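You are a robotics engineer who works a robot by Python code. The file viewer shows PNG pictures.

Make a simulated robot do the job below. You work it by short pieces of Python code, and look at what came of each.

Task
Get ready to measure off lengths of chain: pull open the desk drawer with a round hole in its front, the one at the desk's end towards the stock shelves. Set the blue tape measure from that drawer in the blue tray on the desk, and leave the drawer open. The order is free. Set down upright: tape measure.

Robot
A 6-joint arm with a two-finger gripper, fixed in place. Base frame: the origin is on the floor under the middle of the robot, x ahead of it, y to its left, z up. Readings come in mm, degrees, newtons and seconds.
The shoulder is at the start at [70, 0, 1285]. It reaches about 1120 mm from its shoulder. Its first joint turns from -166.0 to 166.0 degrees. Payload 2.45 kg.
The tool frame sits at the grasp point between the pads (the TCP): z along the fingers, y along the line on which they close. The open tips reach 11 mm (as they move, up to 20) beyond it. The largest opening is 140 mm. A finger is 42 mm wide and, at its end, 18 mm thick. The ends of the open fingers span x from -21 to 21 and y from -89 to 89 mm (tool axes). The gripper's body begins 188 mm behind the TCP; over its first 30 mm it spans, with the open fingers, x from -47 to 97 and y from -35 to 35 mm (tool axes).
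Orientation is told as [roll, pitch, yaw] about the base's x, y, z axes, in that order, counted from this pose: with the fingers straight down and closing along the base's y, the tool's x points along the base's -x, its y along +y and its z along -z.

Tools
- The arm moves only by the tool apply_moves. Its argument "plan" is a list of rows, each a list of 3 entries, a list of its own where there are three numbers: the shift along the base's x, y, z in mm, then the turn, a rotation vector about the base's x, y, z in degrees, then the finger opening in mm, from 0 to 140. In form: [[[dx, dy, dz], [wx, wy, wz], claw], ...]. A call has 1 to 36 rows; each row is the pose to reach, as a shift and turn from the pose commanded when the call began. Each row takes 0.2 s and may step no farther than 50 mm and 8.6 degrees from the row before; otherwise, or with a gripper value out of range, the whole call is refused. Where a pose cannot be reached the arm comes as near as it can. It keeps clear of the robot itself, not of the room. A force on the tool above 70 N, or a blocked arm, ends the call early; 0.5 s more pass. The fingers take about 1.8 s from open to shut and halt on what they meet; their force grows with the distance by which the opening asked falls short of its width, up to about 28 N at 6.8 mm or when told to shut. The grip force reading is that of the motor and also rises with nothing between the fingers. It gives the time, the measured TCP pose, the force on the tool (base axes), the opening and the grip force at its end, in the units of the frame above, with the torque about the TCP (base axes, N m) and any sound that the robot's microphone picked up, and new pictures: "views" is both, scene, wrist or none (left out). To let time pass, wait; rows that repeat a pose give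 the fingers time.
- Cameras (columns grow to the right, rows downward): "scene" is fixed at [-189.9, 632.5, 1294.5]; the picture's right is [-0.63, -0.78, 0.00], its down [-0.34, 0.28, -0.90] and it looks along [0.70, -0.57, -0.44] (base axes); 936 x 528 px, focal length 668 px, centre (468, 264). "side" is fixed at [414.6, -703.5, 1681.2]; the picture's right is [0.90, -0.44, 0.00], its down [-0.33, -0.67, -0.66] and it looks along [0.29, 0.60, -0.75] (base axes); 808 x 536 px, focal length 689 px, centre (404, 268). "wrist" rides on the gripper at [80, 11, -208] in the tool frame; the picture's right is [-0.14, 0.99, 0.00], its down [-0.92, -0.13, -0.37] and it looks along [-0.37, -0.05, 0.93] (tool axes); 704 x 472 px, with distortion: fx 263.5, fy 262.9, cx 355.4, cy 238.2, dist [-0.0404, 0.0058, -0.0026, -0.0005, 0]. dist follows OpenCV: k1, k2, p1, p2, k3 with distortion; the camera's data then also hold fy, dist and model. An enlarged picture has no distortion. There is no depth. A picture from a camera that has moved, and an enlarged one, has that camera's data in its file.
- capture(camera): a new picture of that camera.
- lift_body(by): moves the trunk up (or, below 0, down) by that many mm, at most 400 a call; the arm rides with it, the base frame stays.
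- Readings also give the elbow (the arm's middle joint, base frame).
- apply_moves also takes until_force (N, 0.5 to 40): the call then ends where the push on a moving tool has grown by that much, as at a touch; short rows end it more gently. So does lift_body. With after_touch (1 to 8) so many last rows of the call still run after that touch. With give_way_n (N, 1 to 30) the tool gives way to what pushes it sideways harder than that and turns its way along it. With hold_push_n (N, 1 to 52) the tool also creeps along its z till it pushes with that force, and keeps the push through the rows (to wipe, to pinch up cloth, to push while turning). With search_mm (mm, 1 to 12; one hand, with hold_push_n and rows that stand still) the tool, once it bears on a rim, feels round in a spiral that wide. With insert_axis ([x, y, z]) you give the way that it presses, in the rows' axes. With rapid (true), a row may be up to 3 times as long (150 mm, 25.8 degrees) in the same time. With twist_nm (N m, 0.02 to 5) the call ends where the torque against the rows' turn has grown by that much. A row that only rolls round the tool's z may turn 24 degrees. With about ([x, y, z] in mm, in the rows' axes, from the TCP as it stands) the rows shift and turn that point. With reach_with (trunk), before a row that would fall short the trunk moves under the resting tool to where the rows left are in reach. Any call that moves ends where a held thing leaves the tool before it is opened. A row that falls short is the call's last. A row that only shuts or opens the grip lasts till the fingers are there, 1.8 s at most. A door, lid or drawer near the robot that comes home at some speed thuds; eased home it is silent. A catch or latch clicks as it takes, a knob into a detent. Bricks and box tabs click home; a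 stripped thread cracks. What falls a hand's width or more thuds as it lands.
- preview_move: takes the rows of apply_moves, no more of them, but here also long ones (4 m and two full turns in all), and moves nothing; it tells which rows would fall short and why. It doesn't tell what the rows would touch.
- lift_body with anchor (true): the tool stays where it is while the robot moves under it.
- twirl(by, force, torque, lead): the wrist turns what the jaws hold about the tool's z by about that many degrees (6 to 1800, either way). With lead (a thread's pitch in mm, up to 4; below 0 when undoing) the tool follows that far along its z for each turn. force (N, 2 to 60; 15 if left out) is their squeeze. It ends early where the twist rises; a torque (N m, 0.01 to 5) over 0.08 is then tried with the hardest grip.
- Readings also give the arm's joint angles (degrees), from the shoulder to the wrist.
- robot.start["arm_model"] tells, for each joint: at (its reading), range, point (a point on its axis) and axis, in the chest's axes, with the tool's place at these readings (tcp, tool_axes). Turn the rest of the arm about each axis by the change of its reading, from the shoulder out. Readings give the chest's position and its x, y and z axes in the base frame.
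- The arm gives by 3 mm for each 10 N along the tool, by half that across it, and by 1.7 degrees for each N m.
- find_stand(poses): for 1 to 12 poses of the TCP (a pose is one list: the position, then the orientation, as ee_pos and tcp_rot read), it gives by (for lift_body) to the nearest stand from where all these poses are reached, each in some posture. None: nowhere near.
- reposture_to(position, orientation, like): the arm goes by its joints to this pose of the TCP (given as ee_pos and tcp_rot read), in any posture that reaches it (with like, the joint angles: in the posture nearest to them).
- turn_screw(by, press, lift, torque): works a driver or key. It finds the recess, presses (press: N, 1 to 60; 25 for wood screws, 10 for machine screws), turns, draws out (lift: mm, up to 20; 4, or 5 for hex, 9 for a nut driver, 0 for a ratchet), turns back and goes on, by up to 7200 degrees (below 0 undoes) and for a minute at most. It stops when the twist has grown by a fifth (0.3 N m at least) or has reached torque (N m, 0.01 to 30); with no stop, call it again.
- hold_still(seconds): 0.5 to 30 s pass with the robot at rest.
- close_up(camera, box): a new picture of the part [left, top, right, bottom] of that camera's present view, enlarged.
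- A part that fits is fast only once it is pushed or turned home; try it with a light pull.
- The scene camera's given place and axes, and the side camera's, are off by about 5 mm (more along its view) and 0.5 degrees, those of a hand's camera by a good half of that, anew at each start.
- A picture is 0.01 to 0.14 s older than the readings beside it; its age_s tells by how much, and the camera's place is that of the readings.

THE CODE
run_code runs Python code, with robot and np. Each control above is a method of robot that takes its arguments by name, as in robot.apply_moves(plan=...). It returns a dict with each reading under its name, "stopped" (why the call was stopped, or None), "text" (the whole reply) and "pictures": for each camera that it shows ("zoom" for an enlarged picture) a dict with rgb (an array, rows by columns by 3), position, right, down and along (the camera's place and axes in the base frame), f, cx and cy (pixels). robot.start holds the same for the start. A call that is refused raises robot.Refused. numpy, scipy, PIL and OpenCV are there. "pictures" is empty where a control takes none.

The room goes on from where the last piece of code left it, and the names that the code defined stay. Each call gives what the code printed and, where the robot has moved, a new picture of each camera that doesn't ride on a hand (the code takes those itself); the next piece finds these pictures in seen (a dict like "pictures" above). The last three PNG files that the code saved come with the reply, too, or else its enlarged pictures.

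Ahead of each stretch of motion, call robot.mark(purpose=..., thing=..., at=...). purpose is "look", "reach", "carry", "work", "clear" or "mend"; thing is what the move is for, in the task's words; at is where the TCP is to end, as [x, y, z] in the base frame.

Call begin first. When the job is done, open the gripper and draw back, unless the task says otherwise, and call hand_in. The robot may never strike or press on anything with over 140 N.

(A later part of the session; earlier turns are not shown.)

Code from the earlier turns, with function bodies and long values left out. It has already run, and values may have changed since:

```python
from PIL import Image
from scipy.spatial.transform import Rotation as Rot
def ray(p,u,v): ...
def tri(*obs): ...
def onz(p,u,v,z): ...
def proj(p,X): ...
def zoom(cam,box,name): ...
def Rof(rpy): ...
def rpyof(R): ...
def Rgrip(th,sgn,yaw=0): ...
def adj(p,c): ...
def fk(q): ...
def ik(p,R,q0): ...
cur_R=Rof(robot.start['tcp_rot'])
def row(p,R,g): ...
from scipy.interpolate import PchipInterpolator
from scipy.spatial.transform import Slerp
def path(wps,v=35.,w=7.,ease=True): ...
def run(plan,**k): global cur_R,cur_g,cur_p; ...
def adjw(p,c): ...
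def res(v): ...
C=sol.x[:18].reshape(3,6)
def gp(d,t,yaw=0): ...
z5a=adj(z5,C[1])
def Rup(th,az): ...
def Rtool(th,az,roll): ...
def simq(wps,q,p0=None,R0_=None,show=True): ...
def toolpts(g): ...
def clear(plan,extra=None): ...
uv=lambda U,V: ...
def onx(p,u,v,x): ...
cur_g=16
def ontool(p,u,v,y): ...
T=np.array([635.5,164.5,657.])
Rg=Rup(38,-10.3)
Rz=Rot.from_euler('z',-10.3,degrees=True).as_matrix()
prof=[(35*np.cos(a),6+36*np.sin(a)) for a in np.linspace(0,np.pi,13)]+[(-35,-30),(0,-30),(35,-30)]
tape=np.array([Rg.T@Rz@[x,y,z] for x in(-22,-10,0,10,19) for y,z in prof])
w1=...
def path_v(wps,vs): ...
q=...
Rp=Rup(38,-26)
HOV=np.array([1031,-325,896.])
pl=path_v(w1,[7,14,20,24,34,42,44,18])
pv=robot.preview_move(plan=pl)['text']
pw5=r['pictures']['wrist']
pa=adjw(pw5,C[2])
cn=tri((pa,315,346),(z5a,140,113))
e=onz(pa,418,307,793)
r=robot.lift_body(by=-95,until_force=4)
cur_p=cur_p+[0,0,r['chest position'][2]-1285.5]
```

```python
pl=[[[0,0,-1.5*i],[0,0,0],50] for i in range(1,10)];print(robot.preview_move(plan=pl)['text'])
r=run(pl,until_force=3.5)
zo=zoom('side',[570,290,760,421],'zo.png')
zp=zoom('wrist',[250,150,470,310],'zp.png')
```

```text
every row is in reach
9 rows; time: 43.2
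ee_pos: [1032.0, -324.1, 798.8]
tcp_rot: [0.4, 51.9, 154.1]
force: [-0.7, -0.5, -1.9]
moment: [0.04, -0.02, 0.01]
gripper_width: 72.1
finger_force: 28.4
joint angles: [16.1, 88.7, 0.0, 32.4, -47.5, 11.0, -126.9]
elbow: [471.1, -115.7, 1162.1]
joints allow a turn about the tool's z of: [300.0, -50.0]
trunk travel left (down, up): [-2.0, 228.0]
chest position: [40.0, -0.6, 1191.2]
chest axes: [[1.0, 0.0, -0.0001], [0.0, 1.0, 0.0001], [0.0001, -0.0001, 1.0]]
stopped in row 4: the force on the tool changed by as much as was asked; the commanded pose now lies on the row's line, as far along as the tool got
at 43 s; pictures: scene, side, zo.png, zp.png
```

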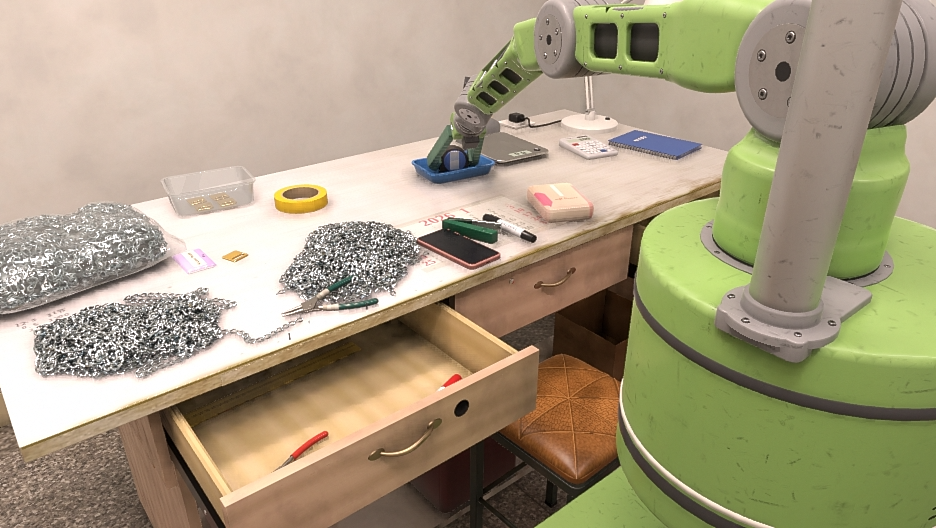

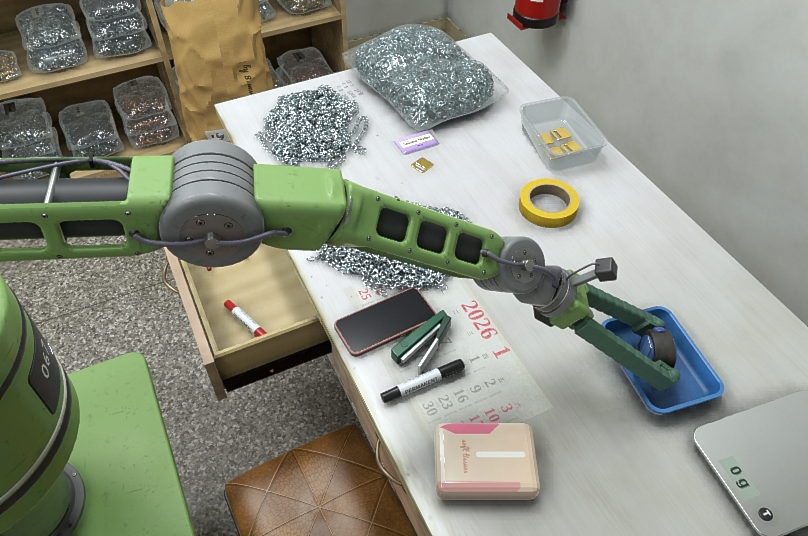

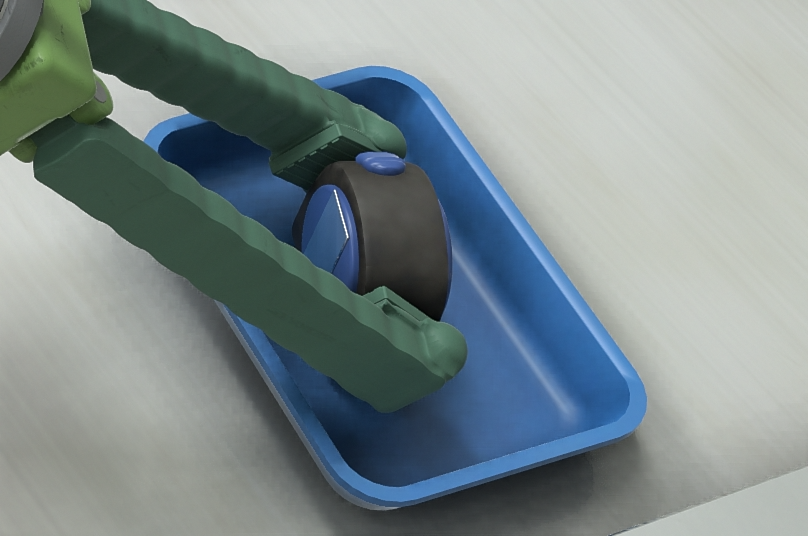

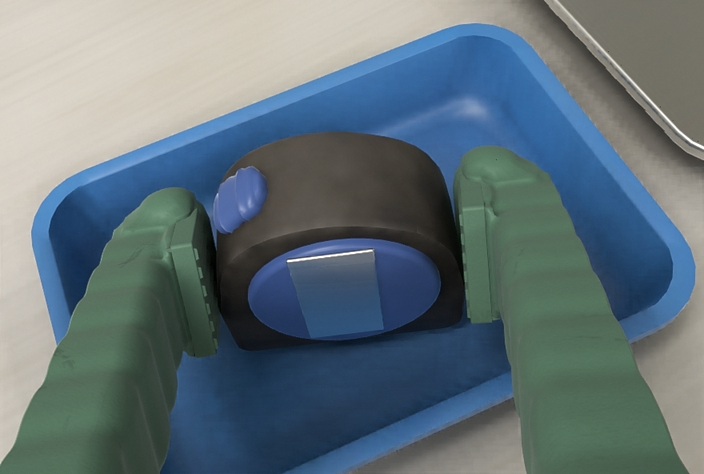

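```python
zt=cur_R[:,2].copy();p1=cur_p-zt*30+[0,0,18];p2=cur_p-zt*65+[0,0,100]
cur_g=88
pl=path([(p1,cur_R,90),(p2,cur_R,110)],v=22);pv=robot.preview_move(plan=pl)['text'];print(pv);assert pv.startswith('every')
robot.mark(purpose='clear',thing='blue tape measure',at=p2.round(0).tolist())
r=run([row(cur_p,cur_R,88)]+pl,views='wrist');Image.fromarray(r['pictures']['wrist']['rgb']).save('w6.png')
zn=zoom('scene',[395,115,525,195],'zn.png')
zo=zoom('side',[570,290,760,421],'zo.png')
```

```text
every row is in reach
10 rows; time: 46.3
ee_pos: [985.5, -303.2, 938.7]
tcp_rot: [0.6, 51.9, 154.4]
force: [0.2, -0.7, -0.3]
moment: [-0.03, 0.05, 0.03]
gripper_width: 108.3
finger_force: 0.0
joint angles: [15.5, 63.3, 0.0, 65.0, -88.1, 8.4, -85.7]
elbow: [443.5, -102.4, 1342.1]
joints allow a turn about the tool's z of: [260.0, -90.0]
trunk travel left (down, up): [-2.0, 228.0]
chest position: [39.9, -0.6, 1191.2]
chest axes: [[1.0, 0.0, -0.0001], [0.0, 1.0, 0.0001], [0.0001, -0.0001, 1.0]]
at 46 s; pictures: scene, side, w6.png, zn.png, zo.png
```

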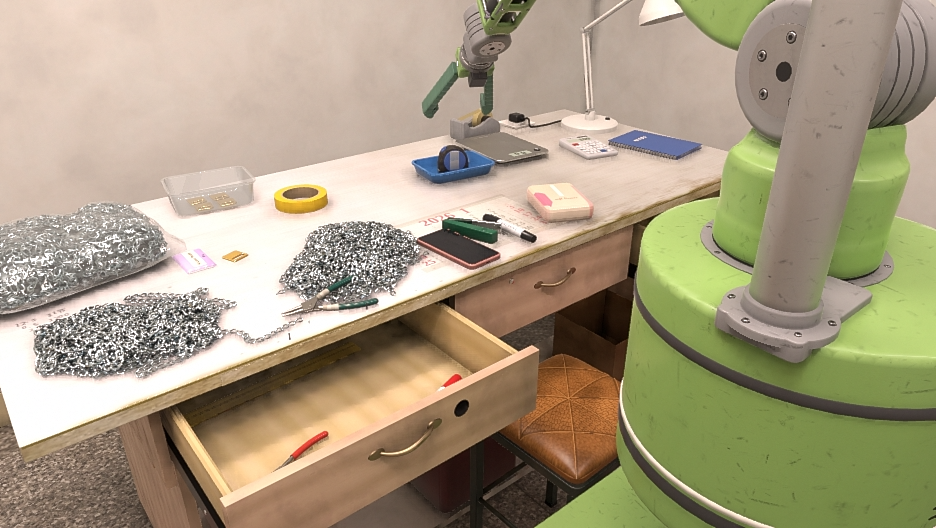

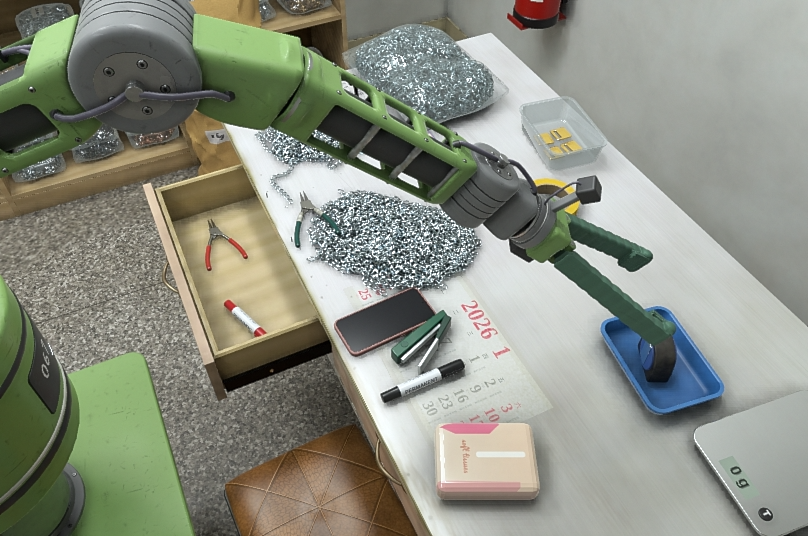

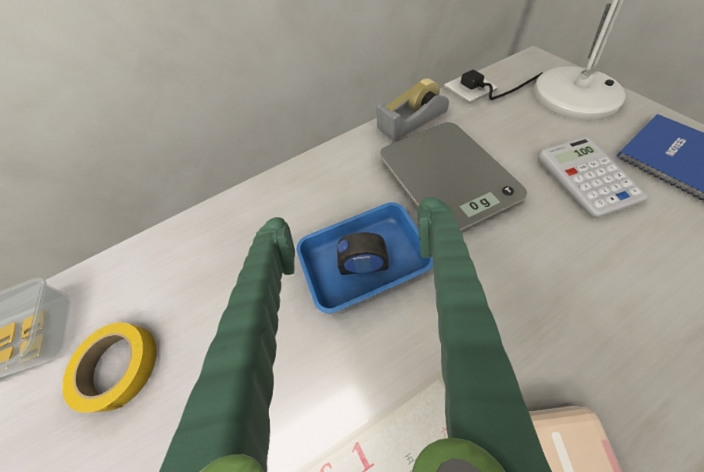

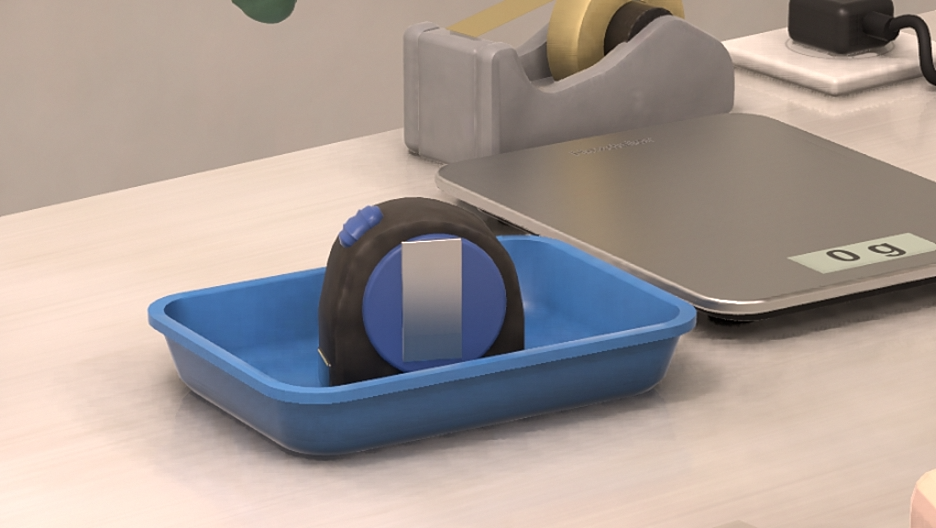

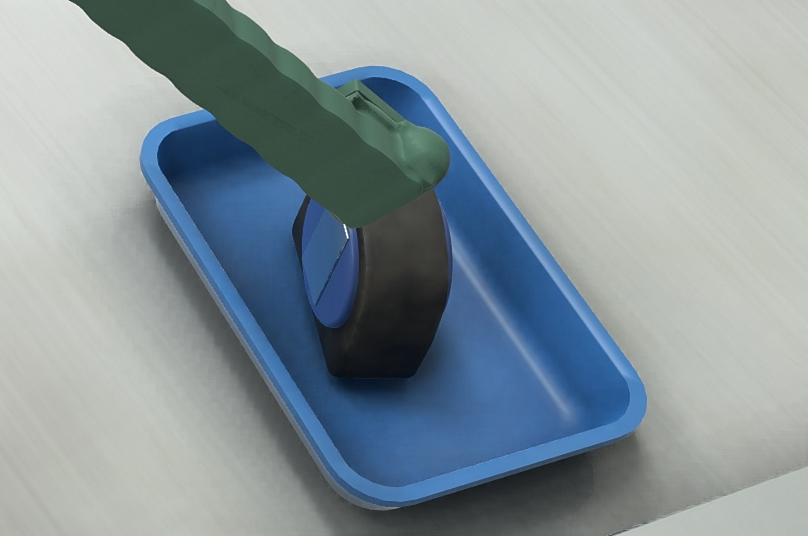

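Request:
hand_in()

```text
Handed in.
```

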